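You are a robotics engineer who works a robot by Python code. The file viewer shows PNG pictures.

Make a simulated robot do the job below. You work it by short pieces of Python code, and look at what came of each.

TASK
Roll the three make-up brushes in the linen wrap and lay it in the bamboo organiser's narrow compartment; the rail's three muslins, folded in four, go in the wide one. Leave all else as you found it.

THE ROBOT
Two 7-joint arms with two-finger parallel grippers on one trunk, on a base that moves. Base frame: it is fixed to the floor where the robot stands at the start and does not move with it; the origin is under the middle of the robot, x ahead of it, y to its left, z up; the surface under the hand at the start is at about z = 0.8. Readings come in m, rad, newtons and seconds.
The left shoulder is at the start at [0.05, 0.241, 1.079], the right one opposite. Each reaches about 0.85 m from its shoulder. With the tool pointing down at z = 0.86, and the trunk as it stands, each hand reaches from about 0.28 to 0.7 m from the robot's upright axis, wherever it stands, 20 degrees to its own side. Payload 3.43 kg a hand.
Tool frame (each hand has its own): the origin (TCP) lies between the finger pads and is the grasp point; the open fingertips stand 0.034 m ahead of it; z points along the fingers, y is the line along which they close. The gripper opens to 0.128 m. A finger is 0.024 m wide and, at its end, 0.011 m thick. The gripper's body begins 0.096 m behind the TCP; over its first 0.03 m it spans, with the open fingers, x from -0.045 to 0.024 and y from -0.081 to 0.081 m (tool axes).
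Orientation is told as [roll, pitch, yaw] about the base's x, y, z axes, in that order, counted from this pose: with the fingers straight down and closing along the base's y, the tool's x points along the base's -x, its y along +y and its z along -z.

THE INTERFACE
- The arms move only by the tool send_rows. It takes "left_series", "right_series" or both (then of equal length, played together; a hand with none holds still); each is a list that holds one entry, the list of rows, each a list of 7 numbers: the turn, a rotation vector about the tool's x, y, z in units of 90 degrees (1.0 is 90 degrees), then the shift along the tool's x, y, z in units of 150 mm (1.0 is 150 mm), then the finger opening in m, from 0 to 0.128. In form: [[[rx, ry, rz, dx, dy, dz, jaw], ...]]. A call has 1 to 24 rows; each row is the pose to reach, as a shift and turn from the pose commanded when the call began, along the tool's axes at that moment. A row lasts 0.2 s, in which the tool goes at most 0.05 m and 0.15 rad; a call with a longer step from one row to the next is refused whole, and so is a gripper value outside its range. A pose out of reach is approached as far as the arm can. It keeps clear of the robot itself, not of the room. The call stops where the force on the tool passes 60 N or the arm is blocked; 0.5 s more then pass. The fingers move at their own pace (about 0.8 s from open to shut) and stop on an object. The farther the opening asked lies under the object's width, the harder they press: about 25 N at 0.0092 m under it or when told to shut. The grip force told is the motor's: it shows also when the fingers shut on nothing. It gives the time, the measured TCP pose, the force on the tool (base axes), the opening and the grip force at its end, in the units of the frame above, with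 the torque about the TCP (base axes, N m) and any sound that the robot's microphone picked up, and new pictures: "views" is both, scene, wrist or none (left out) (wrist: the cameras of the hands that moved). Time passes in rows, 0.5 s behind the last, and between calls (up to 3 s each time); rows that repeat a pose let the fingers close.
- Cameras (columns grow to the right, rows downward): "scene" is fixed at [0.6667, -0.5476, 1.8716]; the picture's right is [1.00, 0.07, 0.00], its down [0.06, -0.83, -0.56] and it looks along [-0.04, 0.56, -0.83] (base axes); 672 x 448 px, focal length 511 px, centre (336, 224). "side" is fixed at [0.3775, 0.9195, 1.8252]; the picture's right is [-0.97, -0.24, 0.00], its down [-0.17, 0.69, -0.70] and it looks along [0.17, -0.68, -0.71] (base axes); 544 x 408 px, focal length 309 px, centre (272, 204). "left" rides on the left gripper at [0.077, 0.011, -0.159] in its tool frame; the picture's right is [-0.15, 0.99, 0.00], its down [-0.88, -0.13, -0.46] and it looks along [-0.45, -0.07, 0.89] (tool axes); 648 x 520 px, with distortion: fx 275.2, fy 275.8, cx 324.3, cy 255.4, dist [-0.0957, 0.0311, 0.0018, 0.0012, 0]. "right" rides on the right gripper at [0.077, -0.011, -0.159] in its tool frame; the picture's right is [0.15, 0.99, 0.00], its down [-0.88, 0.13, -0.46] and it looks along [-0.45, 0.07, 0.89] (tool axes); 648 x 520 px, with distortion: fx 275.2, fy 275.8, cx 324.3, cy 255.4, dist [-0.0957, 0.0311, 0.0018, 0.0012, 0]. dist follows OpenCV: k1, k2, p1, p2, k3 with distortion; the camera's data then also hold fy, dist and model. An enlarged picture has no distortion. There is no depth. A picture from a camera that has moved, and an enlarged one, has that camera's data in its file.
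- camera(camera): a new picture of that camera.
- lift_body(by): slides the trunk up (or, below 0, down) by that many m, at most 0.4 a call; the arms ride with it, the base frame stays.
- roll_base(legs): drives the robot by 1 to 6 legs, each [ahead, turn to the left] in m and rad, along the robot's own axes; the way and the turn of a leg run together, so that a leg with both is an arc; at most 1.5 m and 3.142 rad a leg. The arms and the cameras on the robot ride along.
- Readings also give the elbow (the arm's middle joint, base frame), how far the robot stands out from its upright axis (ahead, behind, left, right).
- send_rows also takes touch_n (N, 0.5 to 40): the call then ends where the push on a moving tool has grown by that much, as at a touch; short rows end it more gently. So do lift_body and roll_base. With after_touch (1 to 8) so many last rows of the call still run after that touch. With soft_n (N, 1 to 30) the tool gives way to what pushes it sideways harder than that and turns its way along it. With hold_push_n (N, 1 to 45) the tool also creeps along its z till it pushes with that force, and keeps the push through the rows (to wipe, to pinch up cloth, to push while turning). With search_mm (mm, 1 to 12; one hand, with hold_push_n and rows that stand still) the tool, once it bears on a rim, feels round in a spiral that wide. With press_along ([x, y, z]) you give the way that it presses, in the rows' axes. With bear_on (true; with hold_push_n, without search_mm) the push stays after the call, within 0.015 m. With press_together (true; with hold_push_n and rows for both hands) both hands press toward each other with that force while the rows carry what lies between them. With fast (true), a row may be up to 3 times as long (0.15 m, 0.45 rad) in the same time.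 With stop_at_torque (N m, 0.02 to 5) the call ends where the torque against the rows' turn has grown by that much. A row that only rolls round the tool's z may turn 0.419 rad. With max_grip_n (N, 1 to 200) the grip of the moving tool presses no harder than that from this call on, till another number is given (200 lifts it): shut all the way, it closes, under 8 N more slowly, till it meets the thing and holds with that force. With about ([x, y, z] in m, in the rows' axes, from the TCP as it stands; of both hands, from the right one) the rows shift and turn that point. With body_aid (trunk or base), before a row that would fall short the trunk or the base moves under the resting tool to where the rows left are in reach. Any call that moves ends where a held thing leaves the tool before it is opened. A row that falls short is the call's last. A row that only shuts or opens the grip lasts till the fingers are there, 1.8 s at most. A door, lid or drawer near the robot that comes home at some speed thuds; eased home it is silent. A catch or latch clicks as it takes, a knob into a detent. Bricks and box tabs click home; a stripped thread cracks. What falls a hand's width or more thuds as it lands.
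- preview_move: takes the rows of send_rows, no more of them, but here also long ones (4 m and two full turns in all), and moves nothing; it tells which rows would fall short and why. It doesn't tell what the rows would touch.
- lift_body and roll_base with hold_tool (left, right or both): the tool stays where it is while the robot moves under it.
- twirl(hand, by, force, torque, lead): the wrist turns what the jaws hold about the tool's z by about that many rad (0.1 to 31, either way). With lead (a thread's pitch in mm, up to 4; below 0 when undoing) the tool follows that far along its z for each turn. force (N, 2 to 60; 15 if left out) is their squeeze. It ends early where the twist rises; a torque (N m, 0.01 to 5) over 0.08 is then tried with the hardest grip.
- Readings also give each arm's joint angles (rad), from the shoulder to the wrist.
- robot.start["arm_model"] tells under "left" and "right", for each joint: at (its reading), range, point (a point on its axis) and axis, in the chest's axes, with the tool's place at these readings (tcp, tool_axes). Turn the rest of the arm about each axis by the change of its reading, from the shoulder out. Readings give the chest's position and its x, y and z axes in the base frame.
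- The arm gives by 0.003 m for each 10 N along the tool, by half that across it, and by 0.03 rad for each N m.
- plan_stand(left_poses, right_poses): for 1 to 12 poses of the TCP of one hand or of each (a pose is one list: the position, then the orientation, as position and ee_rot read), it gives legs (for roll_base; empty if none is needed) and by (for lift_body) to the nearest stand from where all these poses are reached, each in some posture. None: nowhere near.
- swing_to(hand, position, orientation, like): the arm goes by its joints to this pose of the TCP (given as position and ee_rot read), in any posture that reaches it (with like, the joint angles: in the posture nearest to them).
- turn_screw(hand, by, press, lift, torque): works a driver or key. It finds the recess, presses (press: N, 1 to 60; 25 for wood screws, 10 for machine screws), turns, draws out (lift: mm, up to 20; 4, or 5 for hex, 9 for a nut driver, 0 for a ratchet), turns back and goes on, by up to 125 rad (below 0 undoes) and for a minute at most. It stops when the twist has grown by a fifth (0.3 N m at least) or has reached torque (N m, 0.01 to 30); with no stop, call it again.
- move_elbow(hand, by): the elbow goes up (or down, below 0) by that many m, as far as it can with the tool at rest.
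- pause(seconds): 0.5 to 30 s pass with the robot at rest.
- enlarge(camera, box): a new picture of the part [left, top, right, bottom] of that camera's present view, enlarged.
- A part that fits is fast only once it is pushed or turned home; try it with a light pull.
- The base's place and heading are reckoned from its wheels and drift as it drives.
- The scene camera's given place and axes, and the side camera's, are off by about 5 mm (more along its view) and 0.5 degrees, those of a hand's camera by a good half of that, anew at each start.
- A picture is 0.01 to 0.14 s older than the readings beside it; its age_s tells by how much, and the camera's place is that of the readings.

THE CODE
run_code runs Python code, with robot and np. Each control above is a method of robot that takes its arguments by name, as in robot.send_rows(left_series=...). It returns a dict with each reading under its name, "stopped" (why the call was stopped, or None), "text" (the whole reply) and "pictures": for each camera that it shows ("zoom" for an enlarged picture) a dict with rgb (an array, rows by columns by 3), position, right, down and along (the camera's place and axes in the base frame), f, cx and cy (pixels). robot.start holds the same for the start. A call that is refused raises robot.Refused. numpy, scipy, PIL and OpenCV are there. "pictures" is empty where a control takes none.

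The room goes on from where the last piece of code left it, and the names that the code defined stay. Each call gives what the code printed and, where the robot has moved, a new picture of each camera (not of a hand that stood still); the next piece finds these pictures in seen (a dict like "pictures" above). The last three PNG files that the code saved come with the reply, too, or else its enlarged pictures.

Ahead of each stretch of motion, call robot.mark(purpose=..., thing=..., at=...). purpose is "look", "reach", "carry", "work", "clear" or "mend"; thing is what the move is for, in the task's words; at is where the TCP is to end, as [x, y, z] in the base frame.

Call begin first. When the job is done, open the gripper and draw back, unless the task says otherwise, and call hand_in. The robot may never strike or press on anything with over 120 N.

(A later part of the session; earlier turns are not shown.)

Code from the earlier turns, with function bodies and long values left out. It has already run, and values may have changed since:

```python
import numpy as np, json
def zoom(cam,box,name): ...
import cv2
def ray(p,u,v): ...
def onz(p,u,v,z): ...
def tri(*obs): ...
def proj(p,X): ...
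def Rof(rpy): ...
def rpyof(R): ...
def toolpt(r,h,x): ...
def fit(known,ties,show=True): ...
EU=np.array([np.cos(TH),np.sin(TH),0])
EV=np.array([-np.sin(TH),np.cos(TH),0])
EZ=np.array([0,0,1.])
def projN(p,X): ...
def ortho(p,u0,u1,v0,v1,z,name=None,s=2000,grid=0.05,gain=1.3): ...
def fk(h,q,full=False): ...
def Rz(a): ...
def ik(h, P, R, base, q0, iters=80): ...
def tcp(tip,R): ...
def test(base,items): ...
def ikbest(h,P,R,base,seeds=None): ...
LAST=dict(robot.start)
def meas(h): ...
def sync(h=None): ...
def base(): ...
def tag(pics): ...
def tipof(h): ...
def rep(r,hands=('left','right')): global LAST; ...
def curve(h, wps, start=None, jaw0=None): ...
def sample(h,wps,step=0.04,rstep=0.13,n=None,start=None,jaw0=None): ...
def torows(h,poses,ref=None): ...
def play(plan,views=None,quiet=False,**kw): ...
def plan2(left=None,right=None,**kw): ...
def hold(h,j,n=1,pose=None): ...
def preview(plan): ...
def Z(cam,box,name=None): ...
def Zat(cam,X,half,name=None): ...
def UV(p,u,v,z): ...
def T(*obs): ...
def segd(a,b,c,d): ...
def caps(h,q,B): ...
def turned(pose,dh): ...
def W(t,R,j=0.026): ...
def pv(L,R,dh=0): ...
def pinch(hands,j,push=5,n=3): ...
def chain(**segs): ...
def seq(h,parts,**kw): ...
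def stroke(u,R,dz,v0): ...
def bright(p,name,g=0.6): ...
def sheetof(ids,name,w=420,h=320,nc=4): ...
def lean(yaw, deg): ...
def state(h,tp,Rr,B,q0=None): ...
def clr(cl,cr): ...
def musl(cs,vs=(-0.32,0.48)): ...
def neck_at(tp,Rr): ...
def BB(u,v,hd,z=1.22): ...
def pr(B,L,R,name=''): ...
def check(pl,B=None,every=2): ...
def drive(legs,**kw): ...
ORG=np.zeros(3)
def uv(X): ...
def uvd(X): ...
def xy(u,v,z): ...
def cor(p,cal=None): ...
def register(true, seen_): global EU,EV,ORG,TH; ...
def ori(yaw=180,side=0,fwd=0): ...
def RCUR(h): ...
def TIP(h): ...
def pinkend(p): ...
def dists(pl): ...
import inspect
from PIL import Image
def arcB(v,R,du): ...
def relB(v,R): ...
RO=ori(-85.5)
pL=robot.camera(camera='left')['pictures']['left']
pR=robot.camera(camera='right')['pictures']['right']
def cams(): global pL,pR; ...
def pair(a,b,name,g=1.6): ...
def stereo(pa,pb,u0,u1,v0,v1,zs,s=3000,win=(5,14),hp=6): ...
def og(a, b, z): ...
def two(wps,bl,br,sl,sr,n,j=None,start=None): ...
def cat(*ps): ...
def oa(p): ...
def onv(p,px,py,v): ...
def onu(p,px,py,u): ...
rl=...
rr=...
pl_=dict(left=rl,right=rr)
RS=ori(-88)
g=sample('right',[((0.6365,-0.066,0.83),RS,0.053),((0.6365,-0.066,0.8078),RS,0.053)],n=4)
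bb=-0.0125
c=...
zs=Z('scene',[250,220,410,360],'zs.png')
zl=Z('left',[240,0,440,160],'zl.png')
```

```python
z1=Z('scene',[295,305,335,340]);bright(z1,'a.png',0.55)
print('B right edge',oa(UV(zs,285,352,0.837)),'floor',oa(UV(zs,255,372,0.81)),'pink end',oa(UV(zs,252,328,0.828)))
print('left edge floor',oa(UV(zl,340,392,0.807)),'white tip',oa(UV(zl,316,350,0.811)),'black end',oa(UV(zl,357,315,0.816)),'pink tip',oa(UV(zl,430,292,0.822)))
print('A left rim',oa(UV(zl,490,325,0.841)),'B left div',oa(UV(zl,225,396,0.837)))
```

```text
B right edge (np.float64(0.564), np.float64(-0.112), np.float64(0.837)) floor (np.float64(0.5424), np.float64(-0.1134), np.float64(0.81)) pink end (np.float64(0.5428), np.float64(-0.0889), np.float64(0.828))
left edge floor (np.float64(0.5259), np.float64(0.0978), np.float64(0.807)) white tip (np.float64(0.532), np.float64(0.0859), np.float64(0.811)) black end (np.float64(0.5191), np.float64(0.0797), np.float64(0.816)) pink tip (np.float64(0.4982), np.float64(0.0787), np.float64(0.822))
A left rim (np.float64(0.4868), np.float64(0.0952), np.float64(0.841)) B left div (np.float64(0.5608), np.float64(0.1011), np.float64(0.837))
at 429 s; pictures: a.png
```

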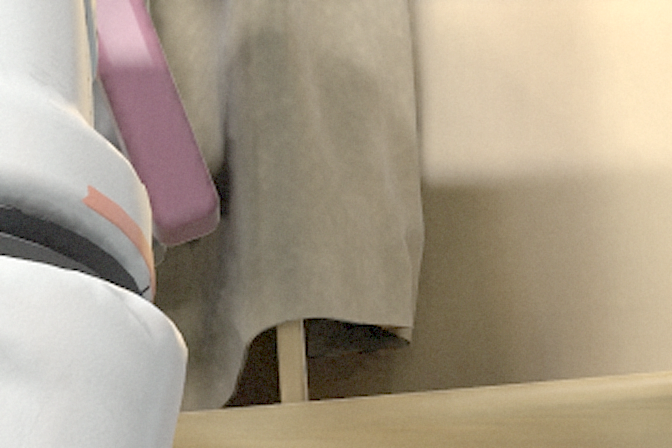

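```python
a0=0.5243
sq=[W(og(a0,bb,0.8098),RO,0.033),W(og(a0,bb,0.816),RO,0.033),W(og(a0,bb,0.8212),RO,0.033),W(og(a0,bb,0.8215),RO,0.022),W(og(a0,bb,0.822),RO,0.0122),W(og(a0,bb,0.822),RO,0.0122),W(og(a0,bb,0.822),RO,0.0122),W(og(a0,bb,0.822),RO,0.022)]
robot.mark(purpose='work',thing='pink make-up brush',at=list(sq[-1][0]))
r=play(dict(right=sq),max_grip_n=200)
ur=sample('right',[(og(a0,bb,0.853),RO,0.022),(og(0.505,-0.06,0.876),ori(-85.5,-9,0),0.026),(og(0.476,-0.082,0.872),ori(-85.5,-14,0),0.028)],n=8)
ul=hold('left',0.022,2)+sample('left',[(og(0.50,0.11,0.882),ori(94.5,14,0),0.026),(og(0.476,0.068,0.872),ori(94.5,14,0),0.028)],n=7)
pl_=dict(left=ul,right=ur);check(pl_,every=1)
robot.mark(purpose='reach',thing='linen wrap',at=list(ur[-1][0]))
r=play(pl_)
cams();zl=Z('left',[170,10,430,290]);zr=Z('right',[230,10,490,290]);pair(zl['rgb'],zr['rgb'],'b.png')
zs=Z('scene',[250,220,410,360],'zs.png');zz=Z('side',[250,180,320,245],'zz.png')
```

```text
t 432.5 stopped None
  right tip [ 0.525  -0.0836  0.8224] rot [ -0.1  -0.1 -80.2] F [1.2, -0.4, -1.4] w 0.0221 g 0.1 q [ 1.27  0.17 -1.66  1.72 -1.88  1.48 -0.04]
   ['left_mean force: [0.09, 0.65, 0.92]', 'right_mean force: [1.06, -0.32, -1.39]', "right joints allow a turn about the tool's z of: [3.316, -2.967]"]
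N 9 clr 0.040 musl 0.139 0.158 err 0.000 0.000 margin 0.21 0.29 {'left': [1.26, 0.86, -1.58, 2.31, -1.85, 1.29, -0.07], 'right': [1.34, 0.65, -1.65, 2.22, -1.86, 1.27, -0.03]}
t 434.8 stopped None
  left tip [ 0.4709 -0.0076  0.8721] rot [  1.1  13.7 100.2] F [0.0, 0.7, 0.4] w 0.0278 g 0.0 q [ 1.22  0.85 -1.53  2.31 -1.86  1.32 -0.07]
  right tip [ 0.4826 -0.1571  0.8719] rot [  1.2  13.8 -80. ] F [0.9, -0.7, -0.6] w 0.0281 g 0.1 q [ 1.24  0.65 -1.55  2.22 -1.9   1.35 -0.05]
   ["left joints allow a turn about the tool's z of: [2.967, -3.142]", "right joints allow a turn about the tool's z of: [3.316, -2.967]"]
at 435 s; pictures: scene, right, left, side, b.png, zs.png, zz.png
```

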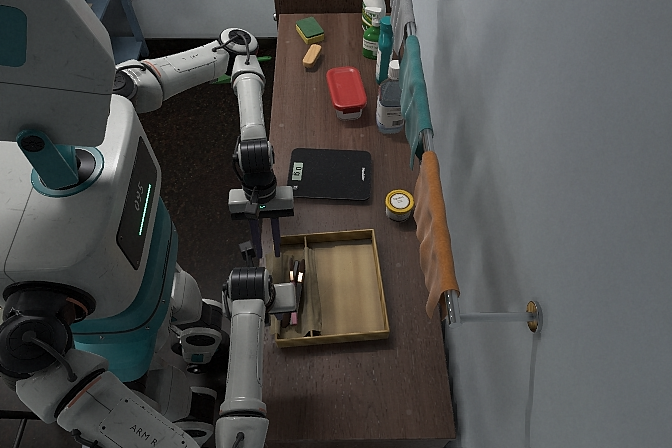

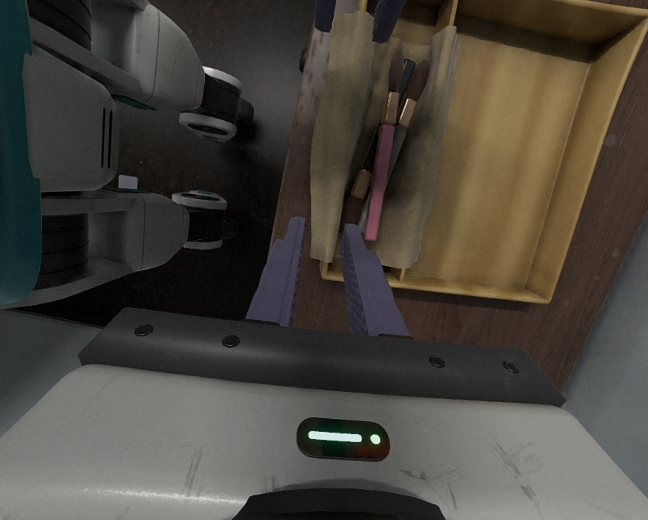

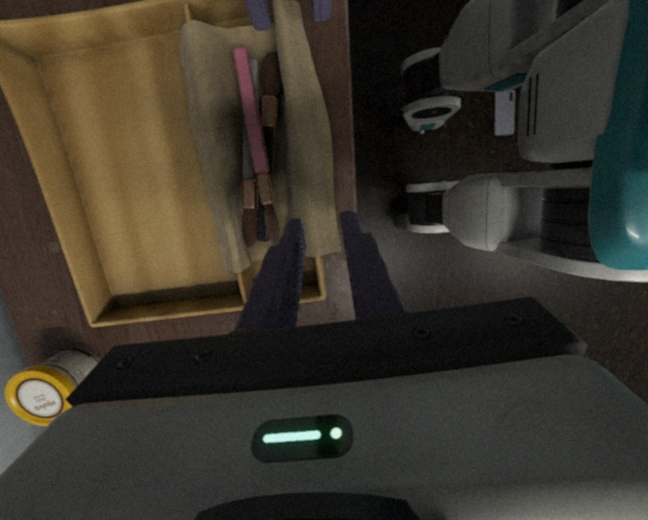

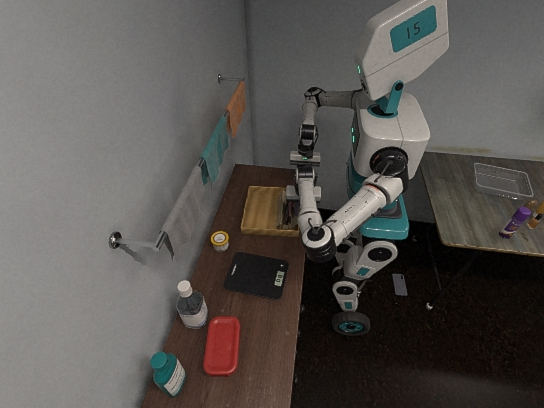

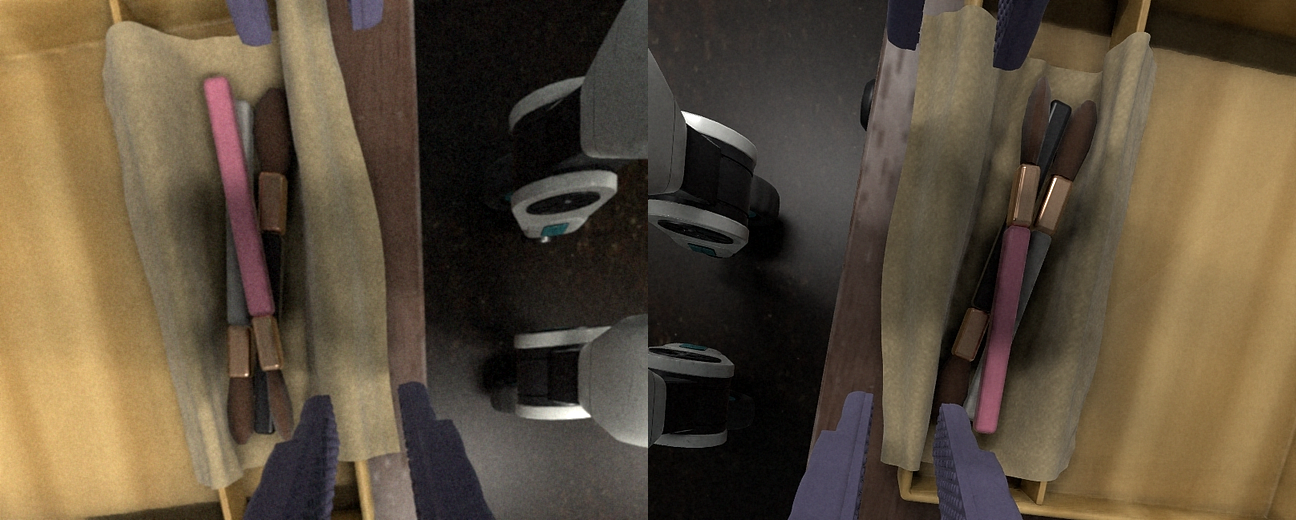

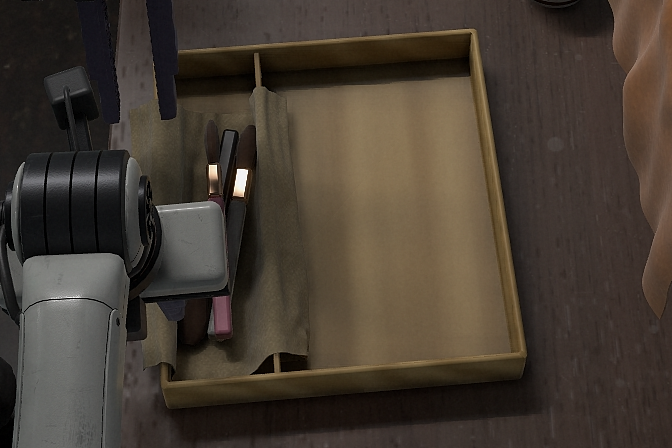

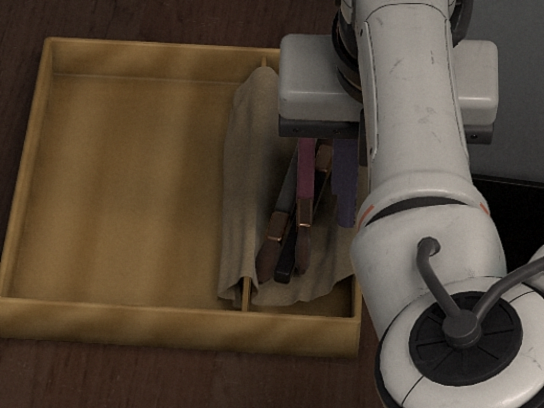

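```python
def orthoO(p,a0,a1,b0,b1,z,s=4000,grid=0.02,gain=1.6):
    q=cor(p);Wd=int((b1-b0)*s);H=int((a1-a0)*s)
    Bm,Am=np.meshgrid(b1-(np.arange(Wd)+.5)/s,a1-(np.arange(H)+.5)/s)
    U,V,_=og(Am,Bm,z);X=ORG+U[...,None]*EU+V[...,None]*EV+z*EZ
    X=xy(0,0,0)+U[...,None]*EU+V[...,None]*EV+z*EZ
    m=projN(q,X).astype(np.float32)-0.5
    im=np.clip(cv2.remap(p['rgb'],m[...,0].copy(),m[...,1].copy(),cv2.INTER_CUBIC).astype(float)*gain,0,255).astype(np.uint8)
    ov=im.copy()
    for a in np.arange(np.ceil(a0/grid)*grid,a1,grid):
        y=int((a1-a)*s);cv2.line(ov,(0,y),(Wd,y),(0,255,255),1)
        for t in (im,ov): cv2.putText(t,'%.2f'%a,(2,y-2),0,0.4,(255,255,0),1)
    for b in np.arange(np.ceil(b0/grid)*grid,b1,grid):
        x=int((b1-b)*s);cv2.line(ov,(x,0),(x,H),(0,255,255),1)
        for t in (im,ov): cv2.putText(t,'%.2f'%b,(x+2,12),0,0.4,(255,255,0),1)
    return cv2.addWeighted(im,0.75,ov,0.25,0)
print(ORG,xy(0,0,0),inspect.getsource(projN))
a=orthoO(pL,0.45,0.59,-0.135,0.135,0.818,gain=2);b=orthoO(pR,0.45,0.59,-0.135,0.135,0.818,gain=2)
Image.fromarray(np.vstack([a,b])).save('a.png')
print('A right corner',T((zr,236,467),(zs,143,367)))
print('A left corner',T((zl,398,453),(zs,130,108)))
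```

```text
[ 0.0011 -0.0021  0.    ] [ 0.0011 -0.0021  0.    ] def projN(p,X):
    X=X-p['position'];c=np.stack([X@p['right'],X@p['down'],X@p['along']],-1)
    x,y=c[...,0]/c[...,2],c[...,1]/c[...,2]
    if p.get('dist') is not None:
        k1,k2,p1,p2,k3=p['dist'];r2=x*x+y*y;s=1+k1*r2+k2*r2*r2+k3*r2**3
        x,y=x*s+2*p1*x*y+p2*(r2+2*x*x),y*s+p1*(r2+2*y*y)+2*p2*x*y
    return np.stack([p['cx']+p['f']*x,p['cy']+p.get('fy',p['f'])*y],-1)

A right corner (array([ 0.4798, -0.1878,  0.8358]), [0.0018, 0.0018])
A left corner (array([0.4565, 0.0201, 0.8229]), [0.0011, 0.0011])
at 435 s; pictures: a.png
```

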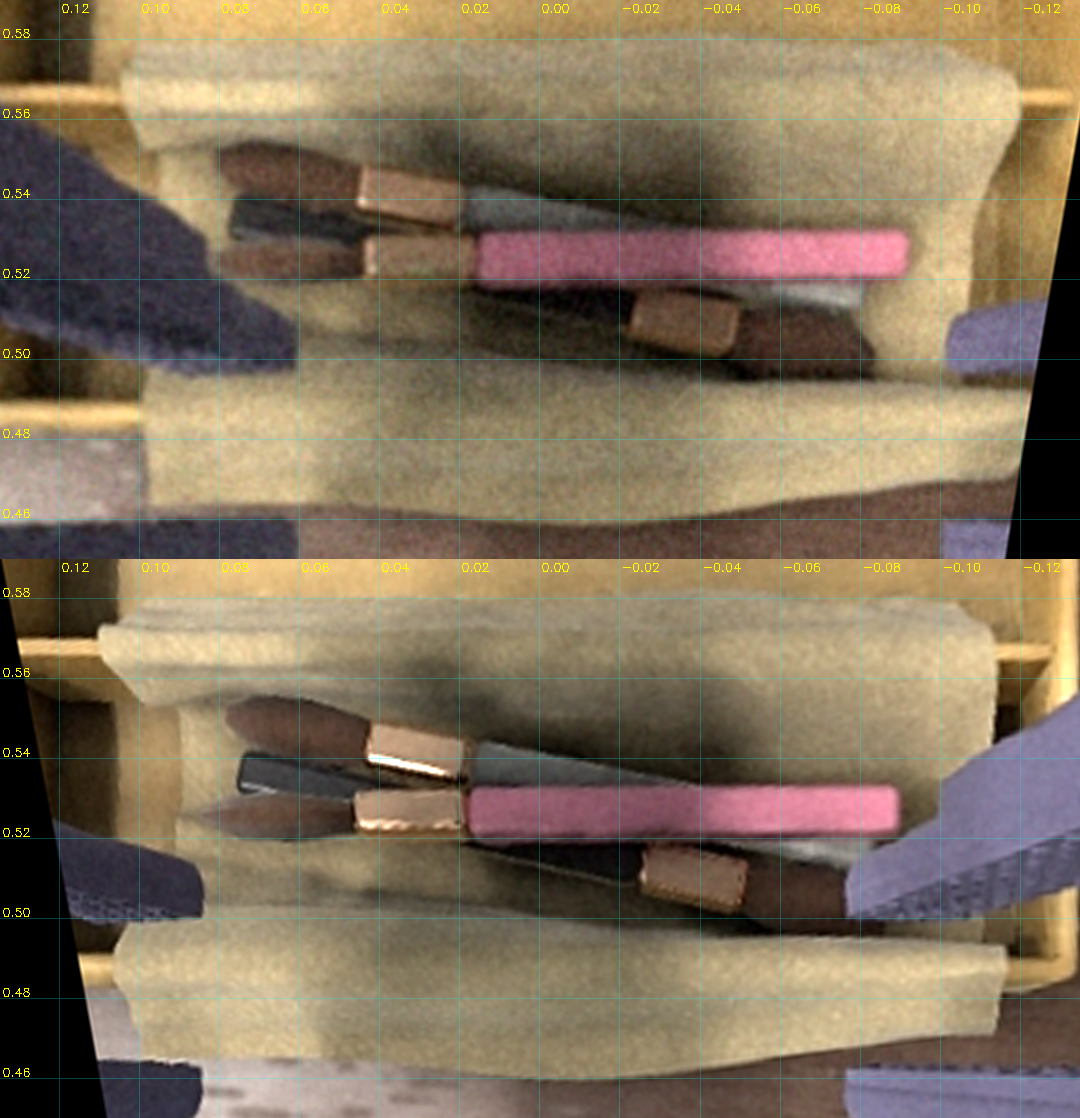

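```python
bL,bR=0.068,-0.082
def WO(h,a,z,f,j,b=None,s=14): return W(og(a,(bL if h=='left' else bR) if b is None else b,z),ori(94.5,s,f) if h=='left' else ori(-85.5,-s,f),j)
L=[WO('left',*x) for x in ((0.476,0.86,3,0.036),(0.476,0.843,6,0.036),(0.476,0.828,8,0.036),(0.4765,0.8205,8,0.036),(0.481,0.8205,8,0.036),(0.4855,0.823,8,0.036),(0.4865,0.831,7,0.036),(0.4865,0.839,5,0.036),(0.4875,0.846,3,0.036),(0.493,0.849,1,0.036),(0.496,0.849,0,0.036))]
R=[WO('right',*x) for x in ((0.479,0.861,3,0.036),(0.481,0.846,6,0.036),(0.481,0.833,8,0.036),(0.4815,0.8265,8,0.036),(0.486,0.8265,8,0.036),(0.4905,0.829,8,0.036),(0.491,0.835,7,0.036),(0.491,0.841,5,0.036),(0.492,0.846,3,0.036),(0.495,0.848,1,0.036),(0.497,0.848,0,0.036))]
pl_=dict(left=L,right=R);check(pl_,every=1);preview(pl_)
```

```text
N 11 clr 0.039 musl 0.197 0.185 err 0.000 0.000 margin 0.15 0.25 {'left': [1.2, 0.84, -1.57, 2.21, -1.88, 1.26, -0.14], 'right': [1.27, 0.63, -1.64, 2.12, -1.9, 1.24, -0.11]}
every row is in reach
at 435 s; pictures: scene, side
```

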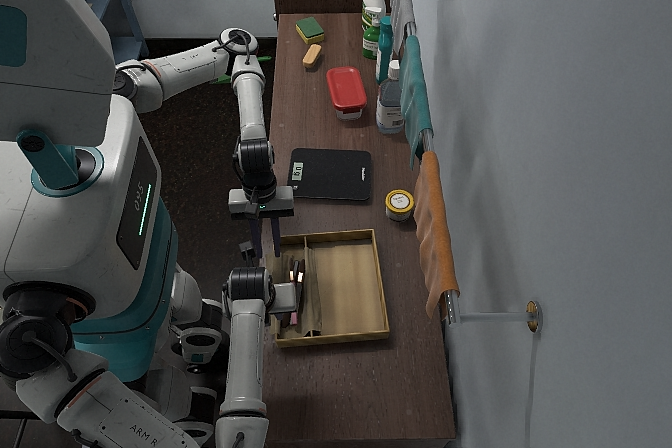

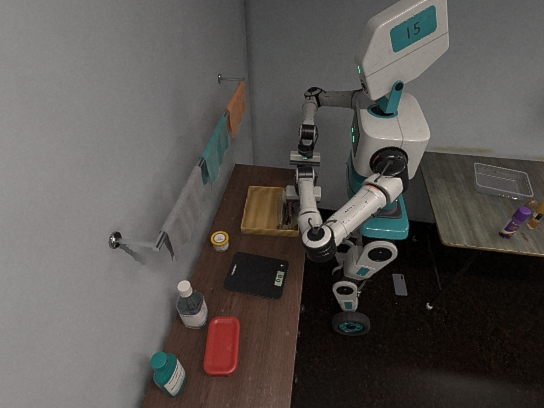

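```python
robot.mark(purpose='reach',thing='linen wrap',at=list(R[3][0]))
r=play(dict(left=L[:4],right=R[:4]))
cams();zl=Z('left',[230,20,410,280]);zr=Z('right',[240,20,420,280]);pair(zl['rgb'],zr['rgb'],'b.png',1.9)
zl2=Z('left',[240,0,350,90]);zr2=Z('right',[300,0,410,90]);pair(zl2['rgb'],zr2['rgb'],'a.png',2.0)
zs=Z('scene',[262,240,312,345],'zs.png')
```

```text
t 436.1 stopped None
  left tip [ 0.4712 -0.0076  0.8204] rot [ -6.7  14.4 100. ] F [1.3, -0.2, 0.7] w 0.0359 g 0.1 q [ 1.07  0.86 -1.63  2.34 -2.24  1.24  0.04]
  right tip [ 0.4881 -0.1566  0.8263] rot [  9.   13.3 -79.8] F [0.3, -0.6, -0.1] w 0.0361 g 0.1 q [ 1.14  0.64 -1.66  2.25 -2.22  1.3   0.05]
   ["left joints allow a turn about the tool's z of: [3.665, -4.014]", "right joints allow a turn about the tool's z of: [3.84, -3.84]"]
at 437 s; pictures: scene, right, left, side, b.png, a.png, zs.png
```

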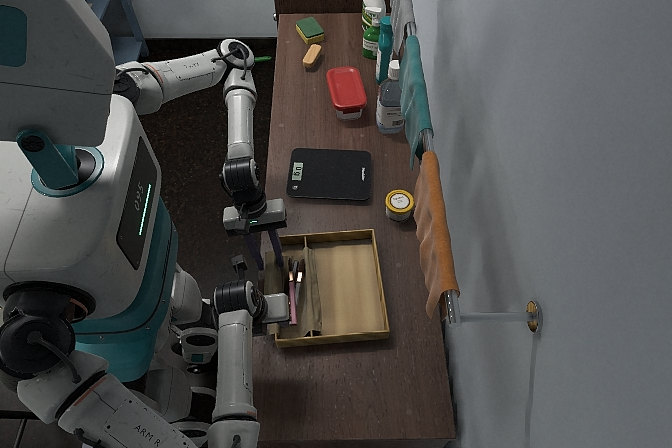

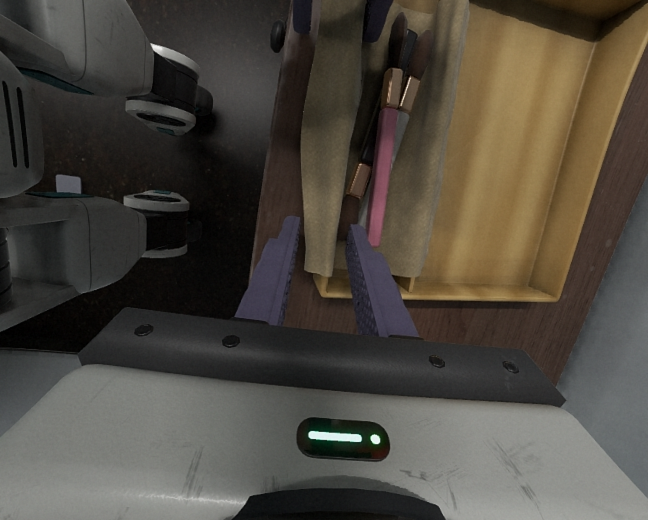

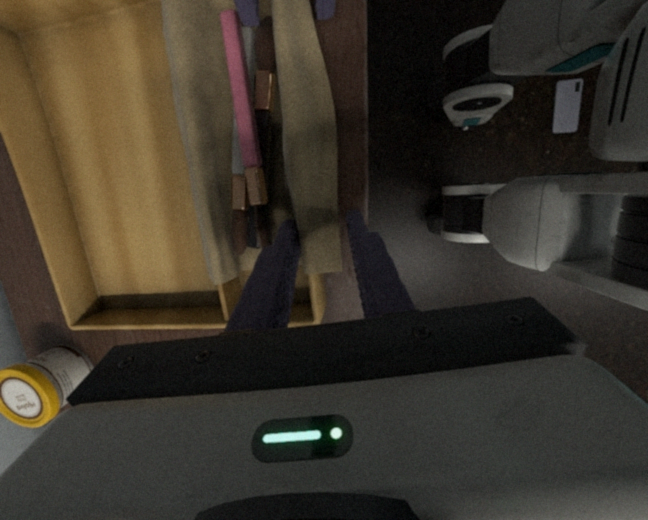

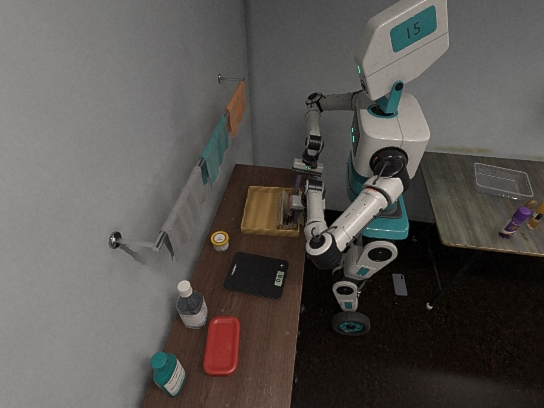

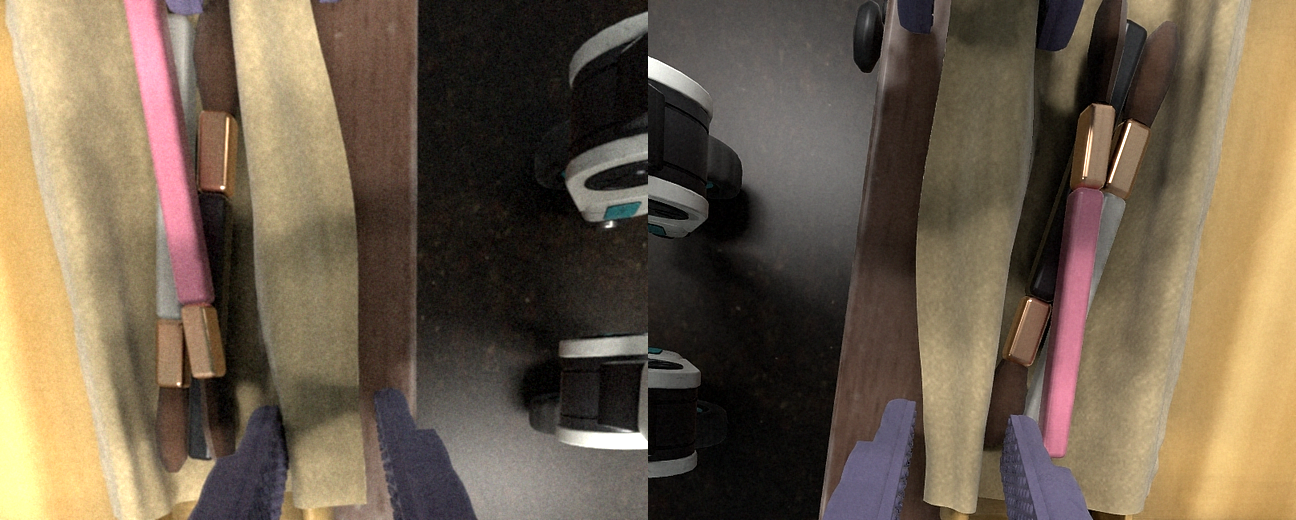

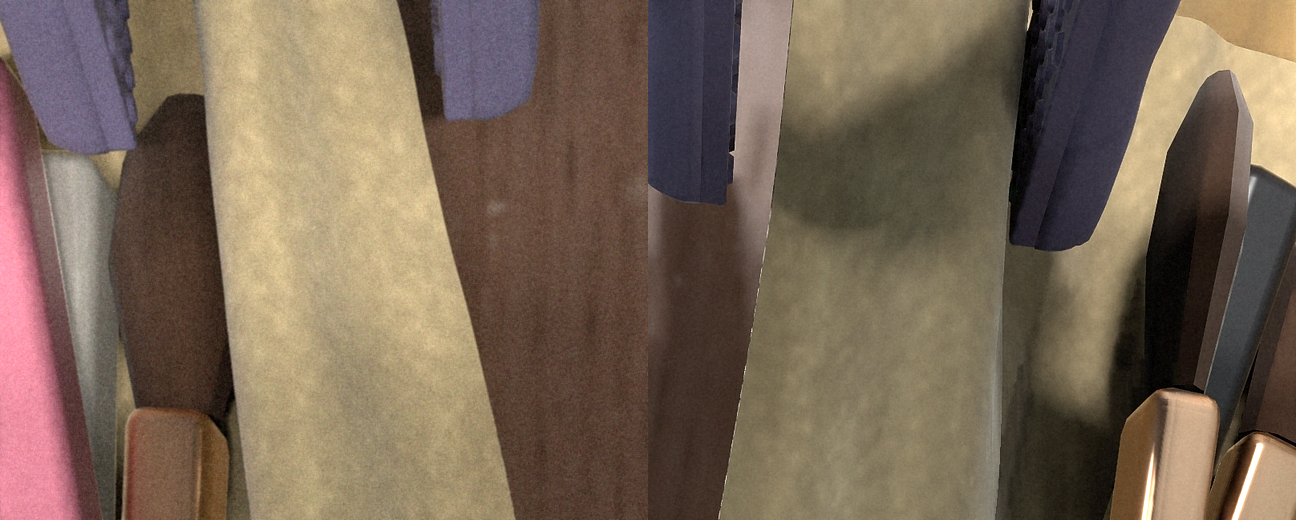

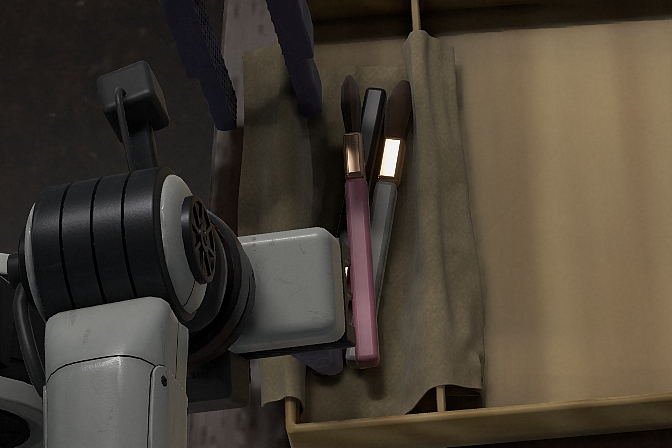

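```python
X,e=T((zl,365,503),(zs,243,57));print('L corner',oa(X),e)
X,e=T((zr,276,502),(zs,262,406));print('R corner',oa(X),e)
robot.mark(purpose='work',thing='linen wrap',at=list(R[-1][0]))
r=play(dict(left=L[4:],right=R[4:]))
cams();zl=Z('left',[230,20,410,280]);zr=Z('right',[240,20,420,280]);pair(zl['rgb'],zr['rgb'],'b.png',1.9)
zl2=Z('left',[220,0,350,105]);zr2=Z('right',[300,0,430,105]);pair(zl2['rgb'],zr2['rgb'],'a.png',2.0)
zs=Z('scene',[262,240,312,345],'zs.png')
```

```text
L corner (np.float64(0.4636), np.float64(0.0971), np.float64(0.826)) [0.002, 0.002]
R corner (np.float64(0.4694), np.float64(-0.1107), np.float64(0.8288)) [0.0012, 0.0012]
t 438.5 stopped None
  left tip [ 0.4908 -0.0065  0.8489] rot [  1.1  13.7 100. ] F [0.4, 0.3, 0.7] w 0.0359 g 0.1 q [ 1.2   0.83 -1.57  2.21 -1.88  1.27 -0.14]
  right tip [ 0.5032 -0.1554  0.8484] rot [  1.2  14.2 -79.8] F [-0.4, -0.8, -0.8] w 0.0361 g 0.0 q [ 1.2   0.64 -1.57  2.13 -1.92  1.29 -0.14]
   ["left joints allow a turn about the tool's z of: [2.967, -3.491]", "right joints allow a turn about the tool's z of: [3.491, -2.967]"]
at 438 s; pictures: scene, right, left, side, b.png, a.png, zs.png
```

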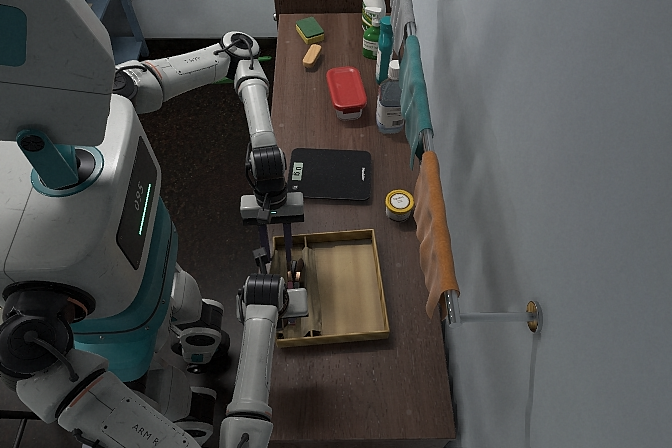

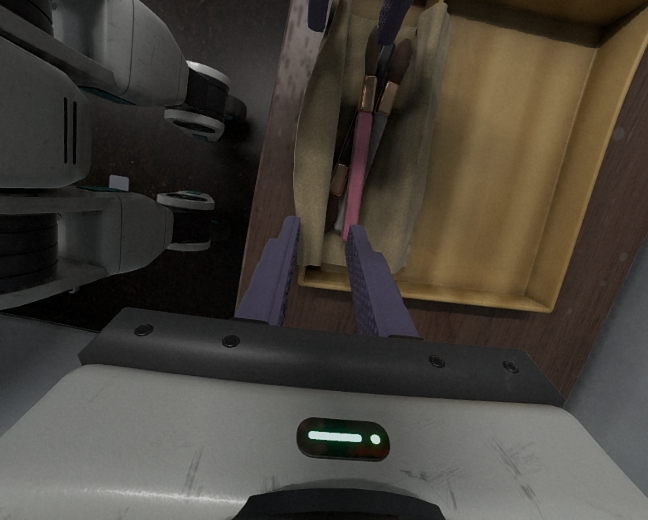

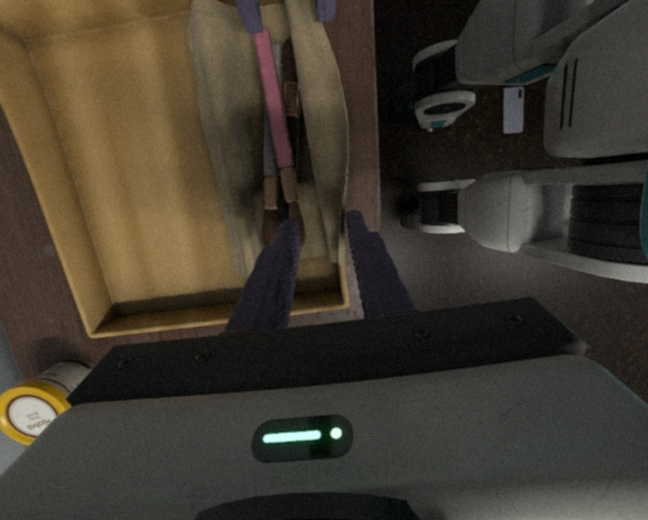

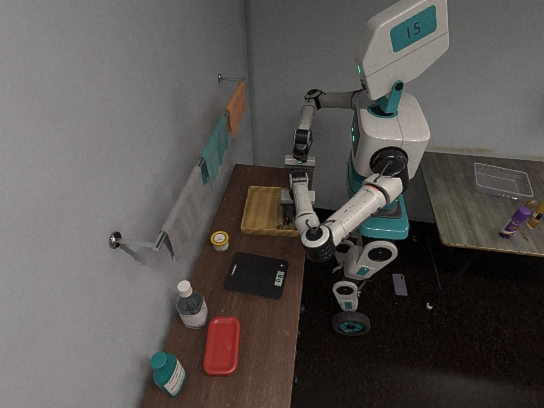

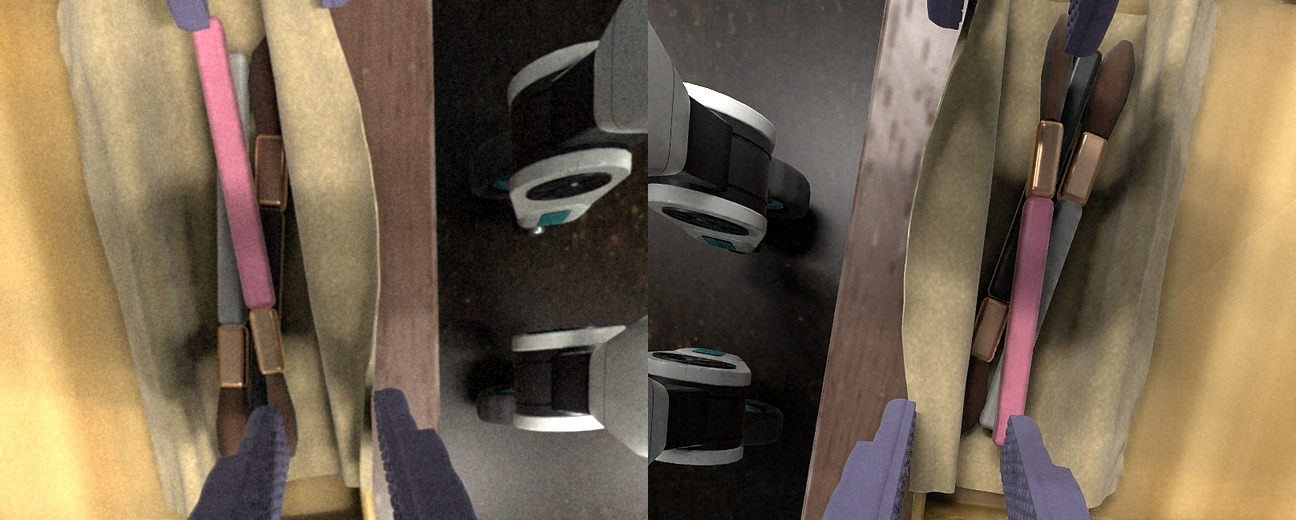

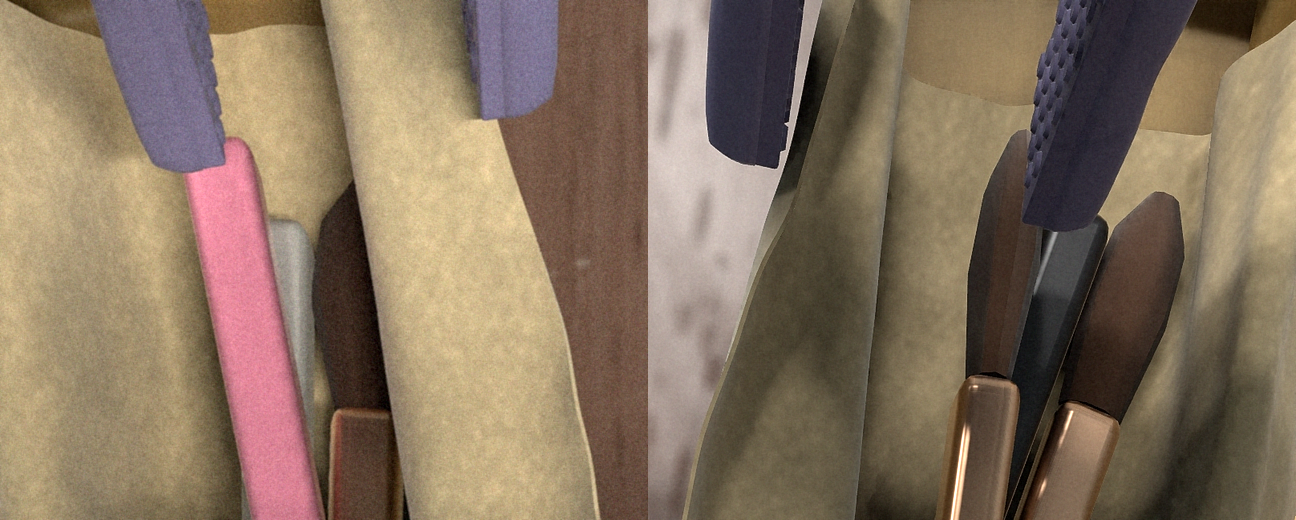

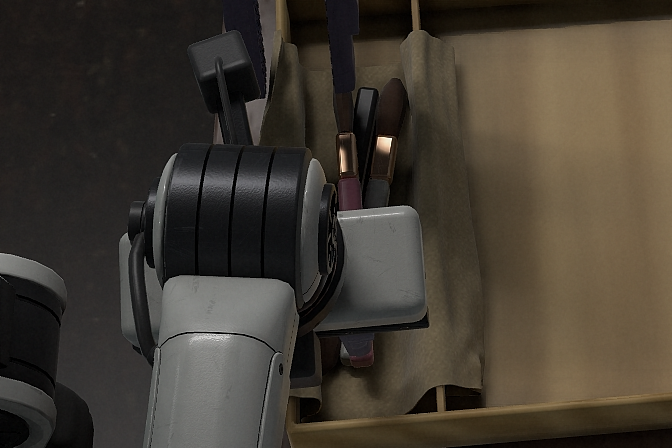

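```python
z1=Z('scene',[268,236,298,266]);z2=Z('scene',[272,318,302,343]);pair(z1['rgb'],z2['rgb'],'a.png',2.2)
z3=Z('left',[300,190,390,275]);z4=Z('right',[270,195,360,280]);pair(z3['rgb'],z4['rgb'],'b.png',2.0)
z5=Z('left',[290,0,370,64]);z6=Z('right',[290,0,370,64]);pair(z5['rgb'],z6['rgb'],'c.png',2.0)
```

```text
at 438 s; pictures: a.png, b.png, c.png
```

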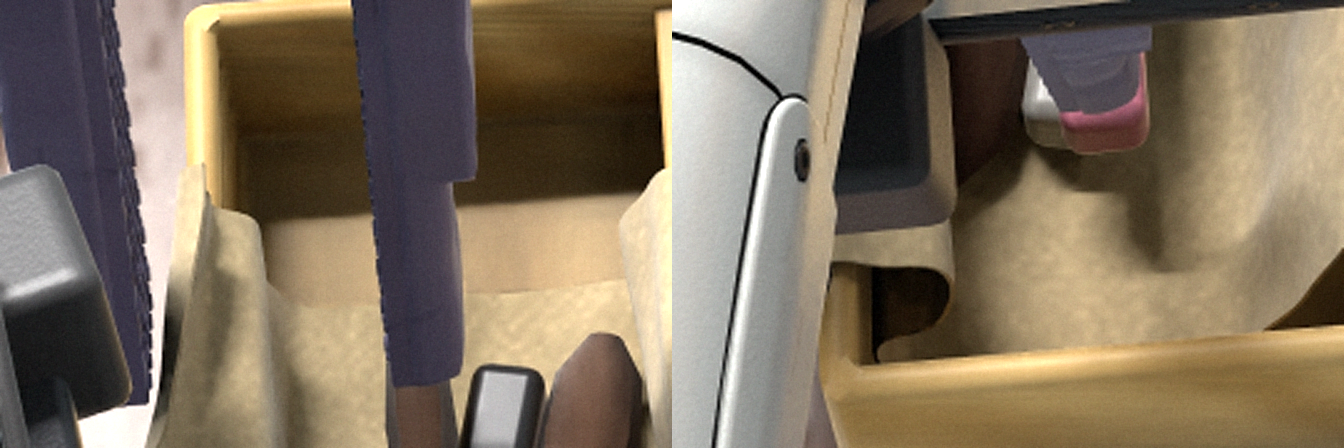

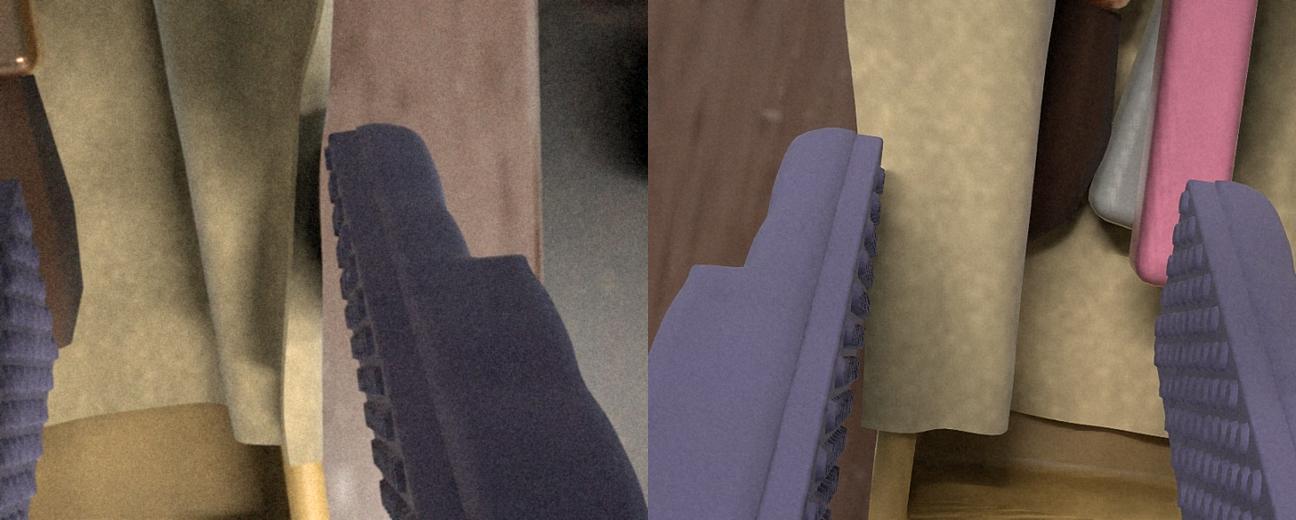

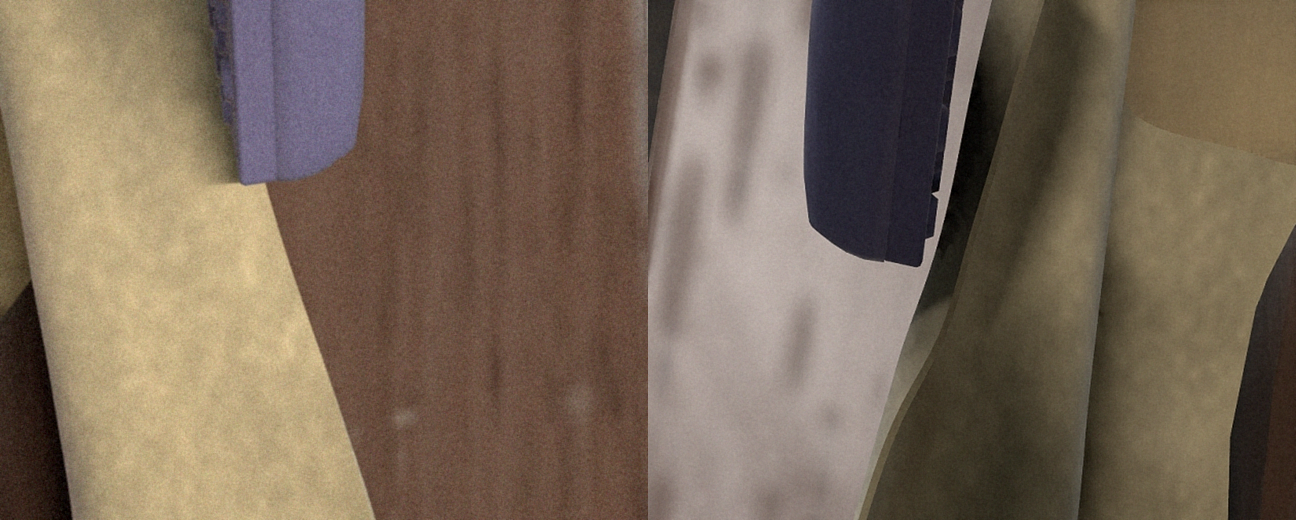

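```python
L=[WO('left',0.492,0.847,0,0.024),WO('left',0.488,0.8455,0,0.012),WO('left',0.486,0.8455,0,0.0),WO('left',0.486,0.8455,0,0.0),WO('left',0.486,0.8455,0,0.0)]
robot.mark(purpose='work',thing='linen wrap',at=list(L[-1][0]))
r=play(dict(left=L))
if LAST['left_gripper_width']>0.0008:
    r=play(dict(left=[WO('left',0.489,0.853,0,0),WO('left',0.495,0.861,0,0),WO('left',0.499,0.864,0,0)]))
cams();zl=Z('left',[230,0,410,260]);zr=Z('right',[240,20,420,280]);pair(zl['rgb'],zr['rgb'],'b.png',1.9)
zl2=Z('left',[220,0,350,105]);zr2=Z('right',[250,140,390,280]);pair(zl2['rgb'],zr2['rgb'],'a.png',2.0)
```

```text
t 439.6 stopped None
  left tip [ 0.4818 -0.0065  0.8457] rot [  1.   14.2 100. ] F [2.4, -0.6, 2.5] w 0.0016 g 25.2 q [ 1.18  0.85 -1.57  2.24 -1.91  1.26 -0.12]
   ['left_mean force: [2.37, -0.53, 2.43]', 'right_mean force: [-0.35, -0.78, -0.8]', "left joints allow a turn about the tool's z of: [2.967, -3.491]"]
t 440.7 stopped None
  left tip [ 0.4941 -0.0059  0.8634] rot [  1.2  14.1 100.1] F [0.8, -0.3, 2.2] w 0.0016 g 24.9 q [ 1.22  0.84 -1.54  2.22 -1.84  1.29 -0.15]
   ["left joints allow a turn about the tool's z of: [2.793, -3.142]"]
at 441 s; pictures: scene, left, side, b.png, a.png
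```

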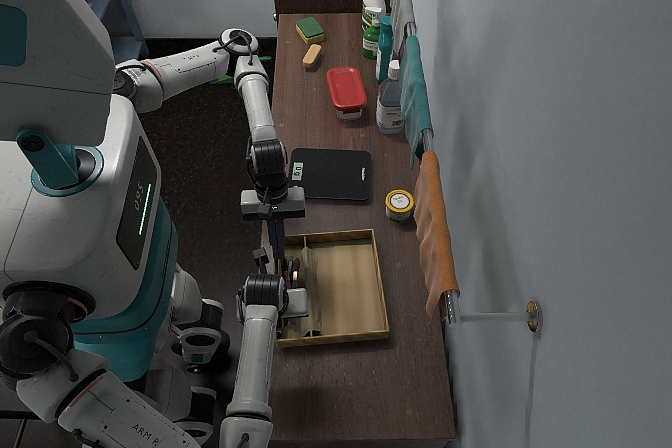

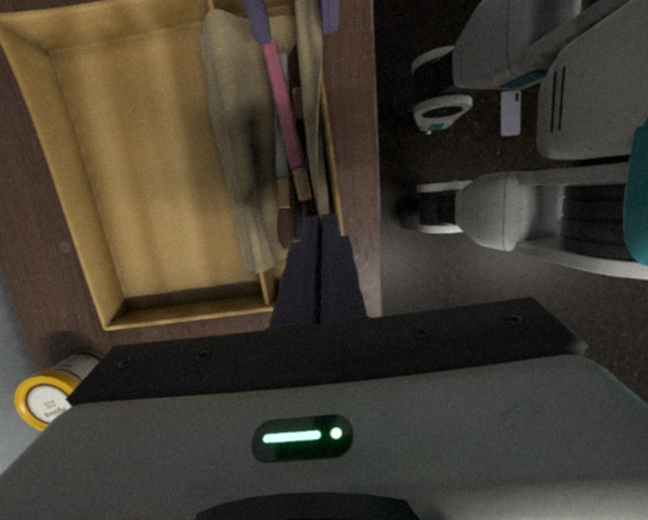

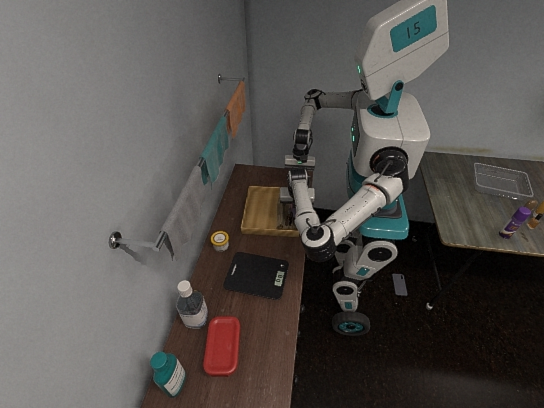

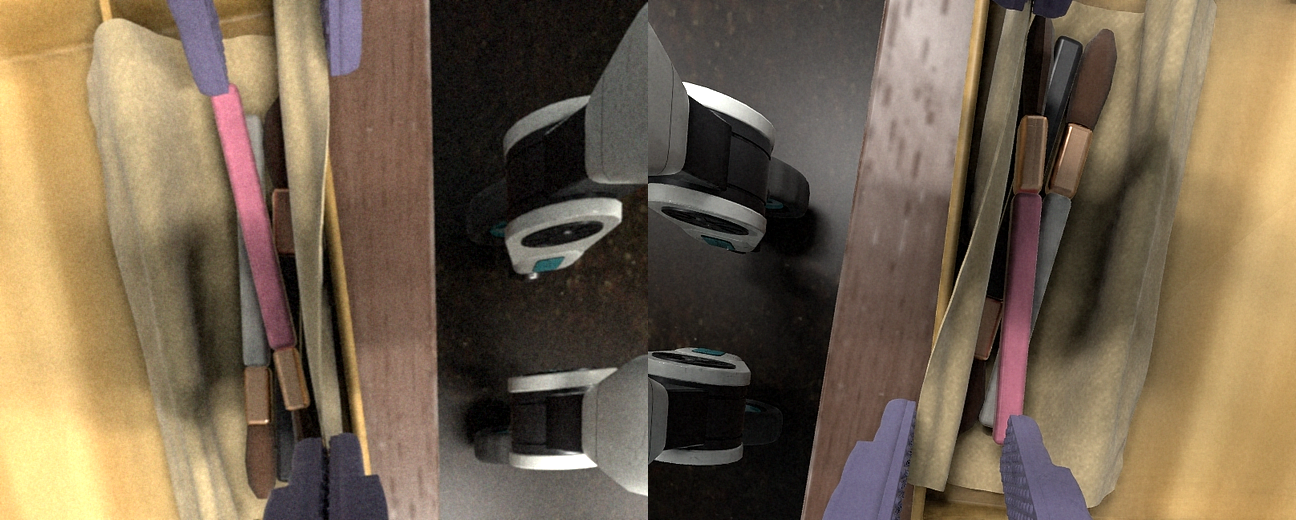

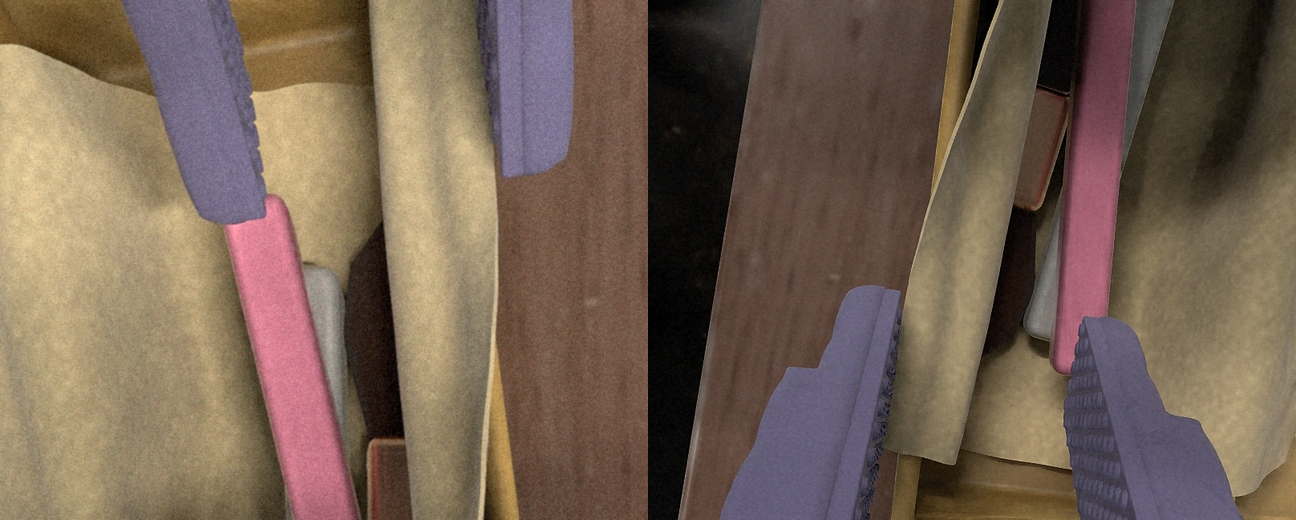

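```python
bR=-0.068
R=[WO('right',0.4955,0.8465,0,0.036,b=-0.076),WO('right',0.496,0.845,0,0.036),WO('right',0.499,0.8455,0,0.03),WO('right',0.499,0.8455,0,0.015),WO('right',0.497,0.845,0,0),WO('right',0.497,0.845,0,0),WO('right',0.497,0.845,0,0)]
L=[WO('left',0.501,0.866,0,0),WO('left',0.503,0.867,0,0)]
pl_=dict(left=L,right=R);check(pl_)
robot.mark(purpose='work',thing='linen wrap',at=list(R[-1][0]))
r=play(pl_)
cams();zl=Z('left',[230,0,410,260]);zr=Z('right',[240,20,420,280]);pair(zl['rgb'],zr['rgb'],'b.png',1.9)
zl2=Z('left',[240,0,370,105]);zr2=Z('right',[250,140,390,280]);pair(zl2['rgb'],zr2['rgb'],'a.png',2.0)
```

```text
N 7 clr 0.030 musl 0.187 0.184 err 0.000 0.000 margin 0.30 0.40 {'left': [1.27, 0.84, -1.57, 2.21, -1.81, 1.27, -0.15], 'right': [1.28, 0.58, -1.66, 2.1, -1.91, 1.24, -0.08]}
t 442.6 stopped None
  left tip [ 0.4975 -0.005   0.8663] rot [  1.2  14.1 100. ] F [0.9, -0.6, 0.8] w 0.0016 g 25.1 q [ 1.23  0.84 -1.53  2.21 -1.83  1.29 -0.16]
  right tip [ 0.5024 -0.1411  0.8444] rot [  1.2  14.1 -79.9] F [0.1, -0.8, -0.7] w 0.0017 g 24.4 q [ 1.2   0.59 -1.58  2.1  -1.94  1.3  -0.11]
   ['left_mean force: [0.95, -0.71, 0.78]', 'right_mean force: [0.16, -0.83, -0.71]', "left joints allow a turn about the tool's z of: [2.793, -3.142]", "right joints allow a turn about the tool's z of: [3.491, -2.967]"]
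at 443 s; pictures: scene, right, left, side, b.png, a.png
```

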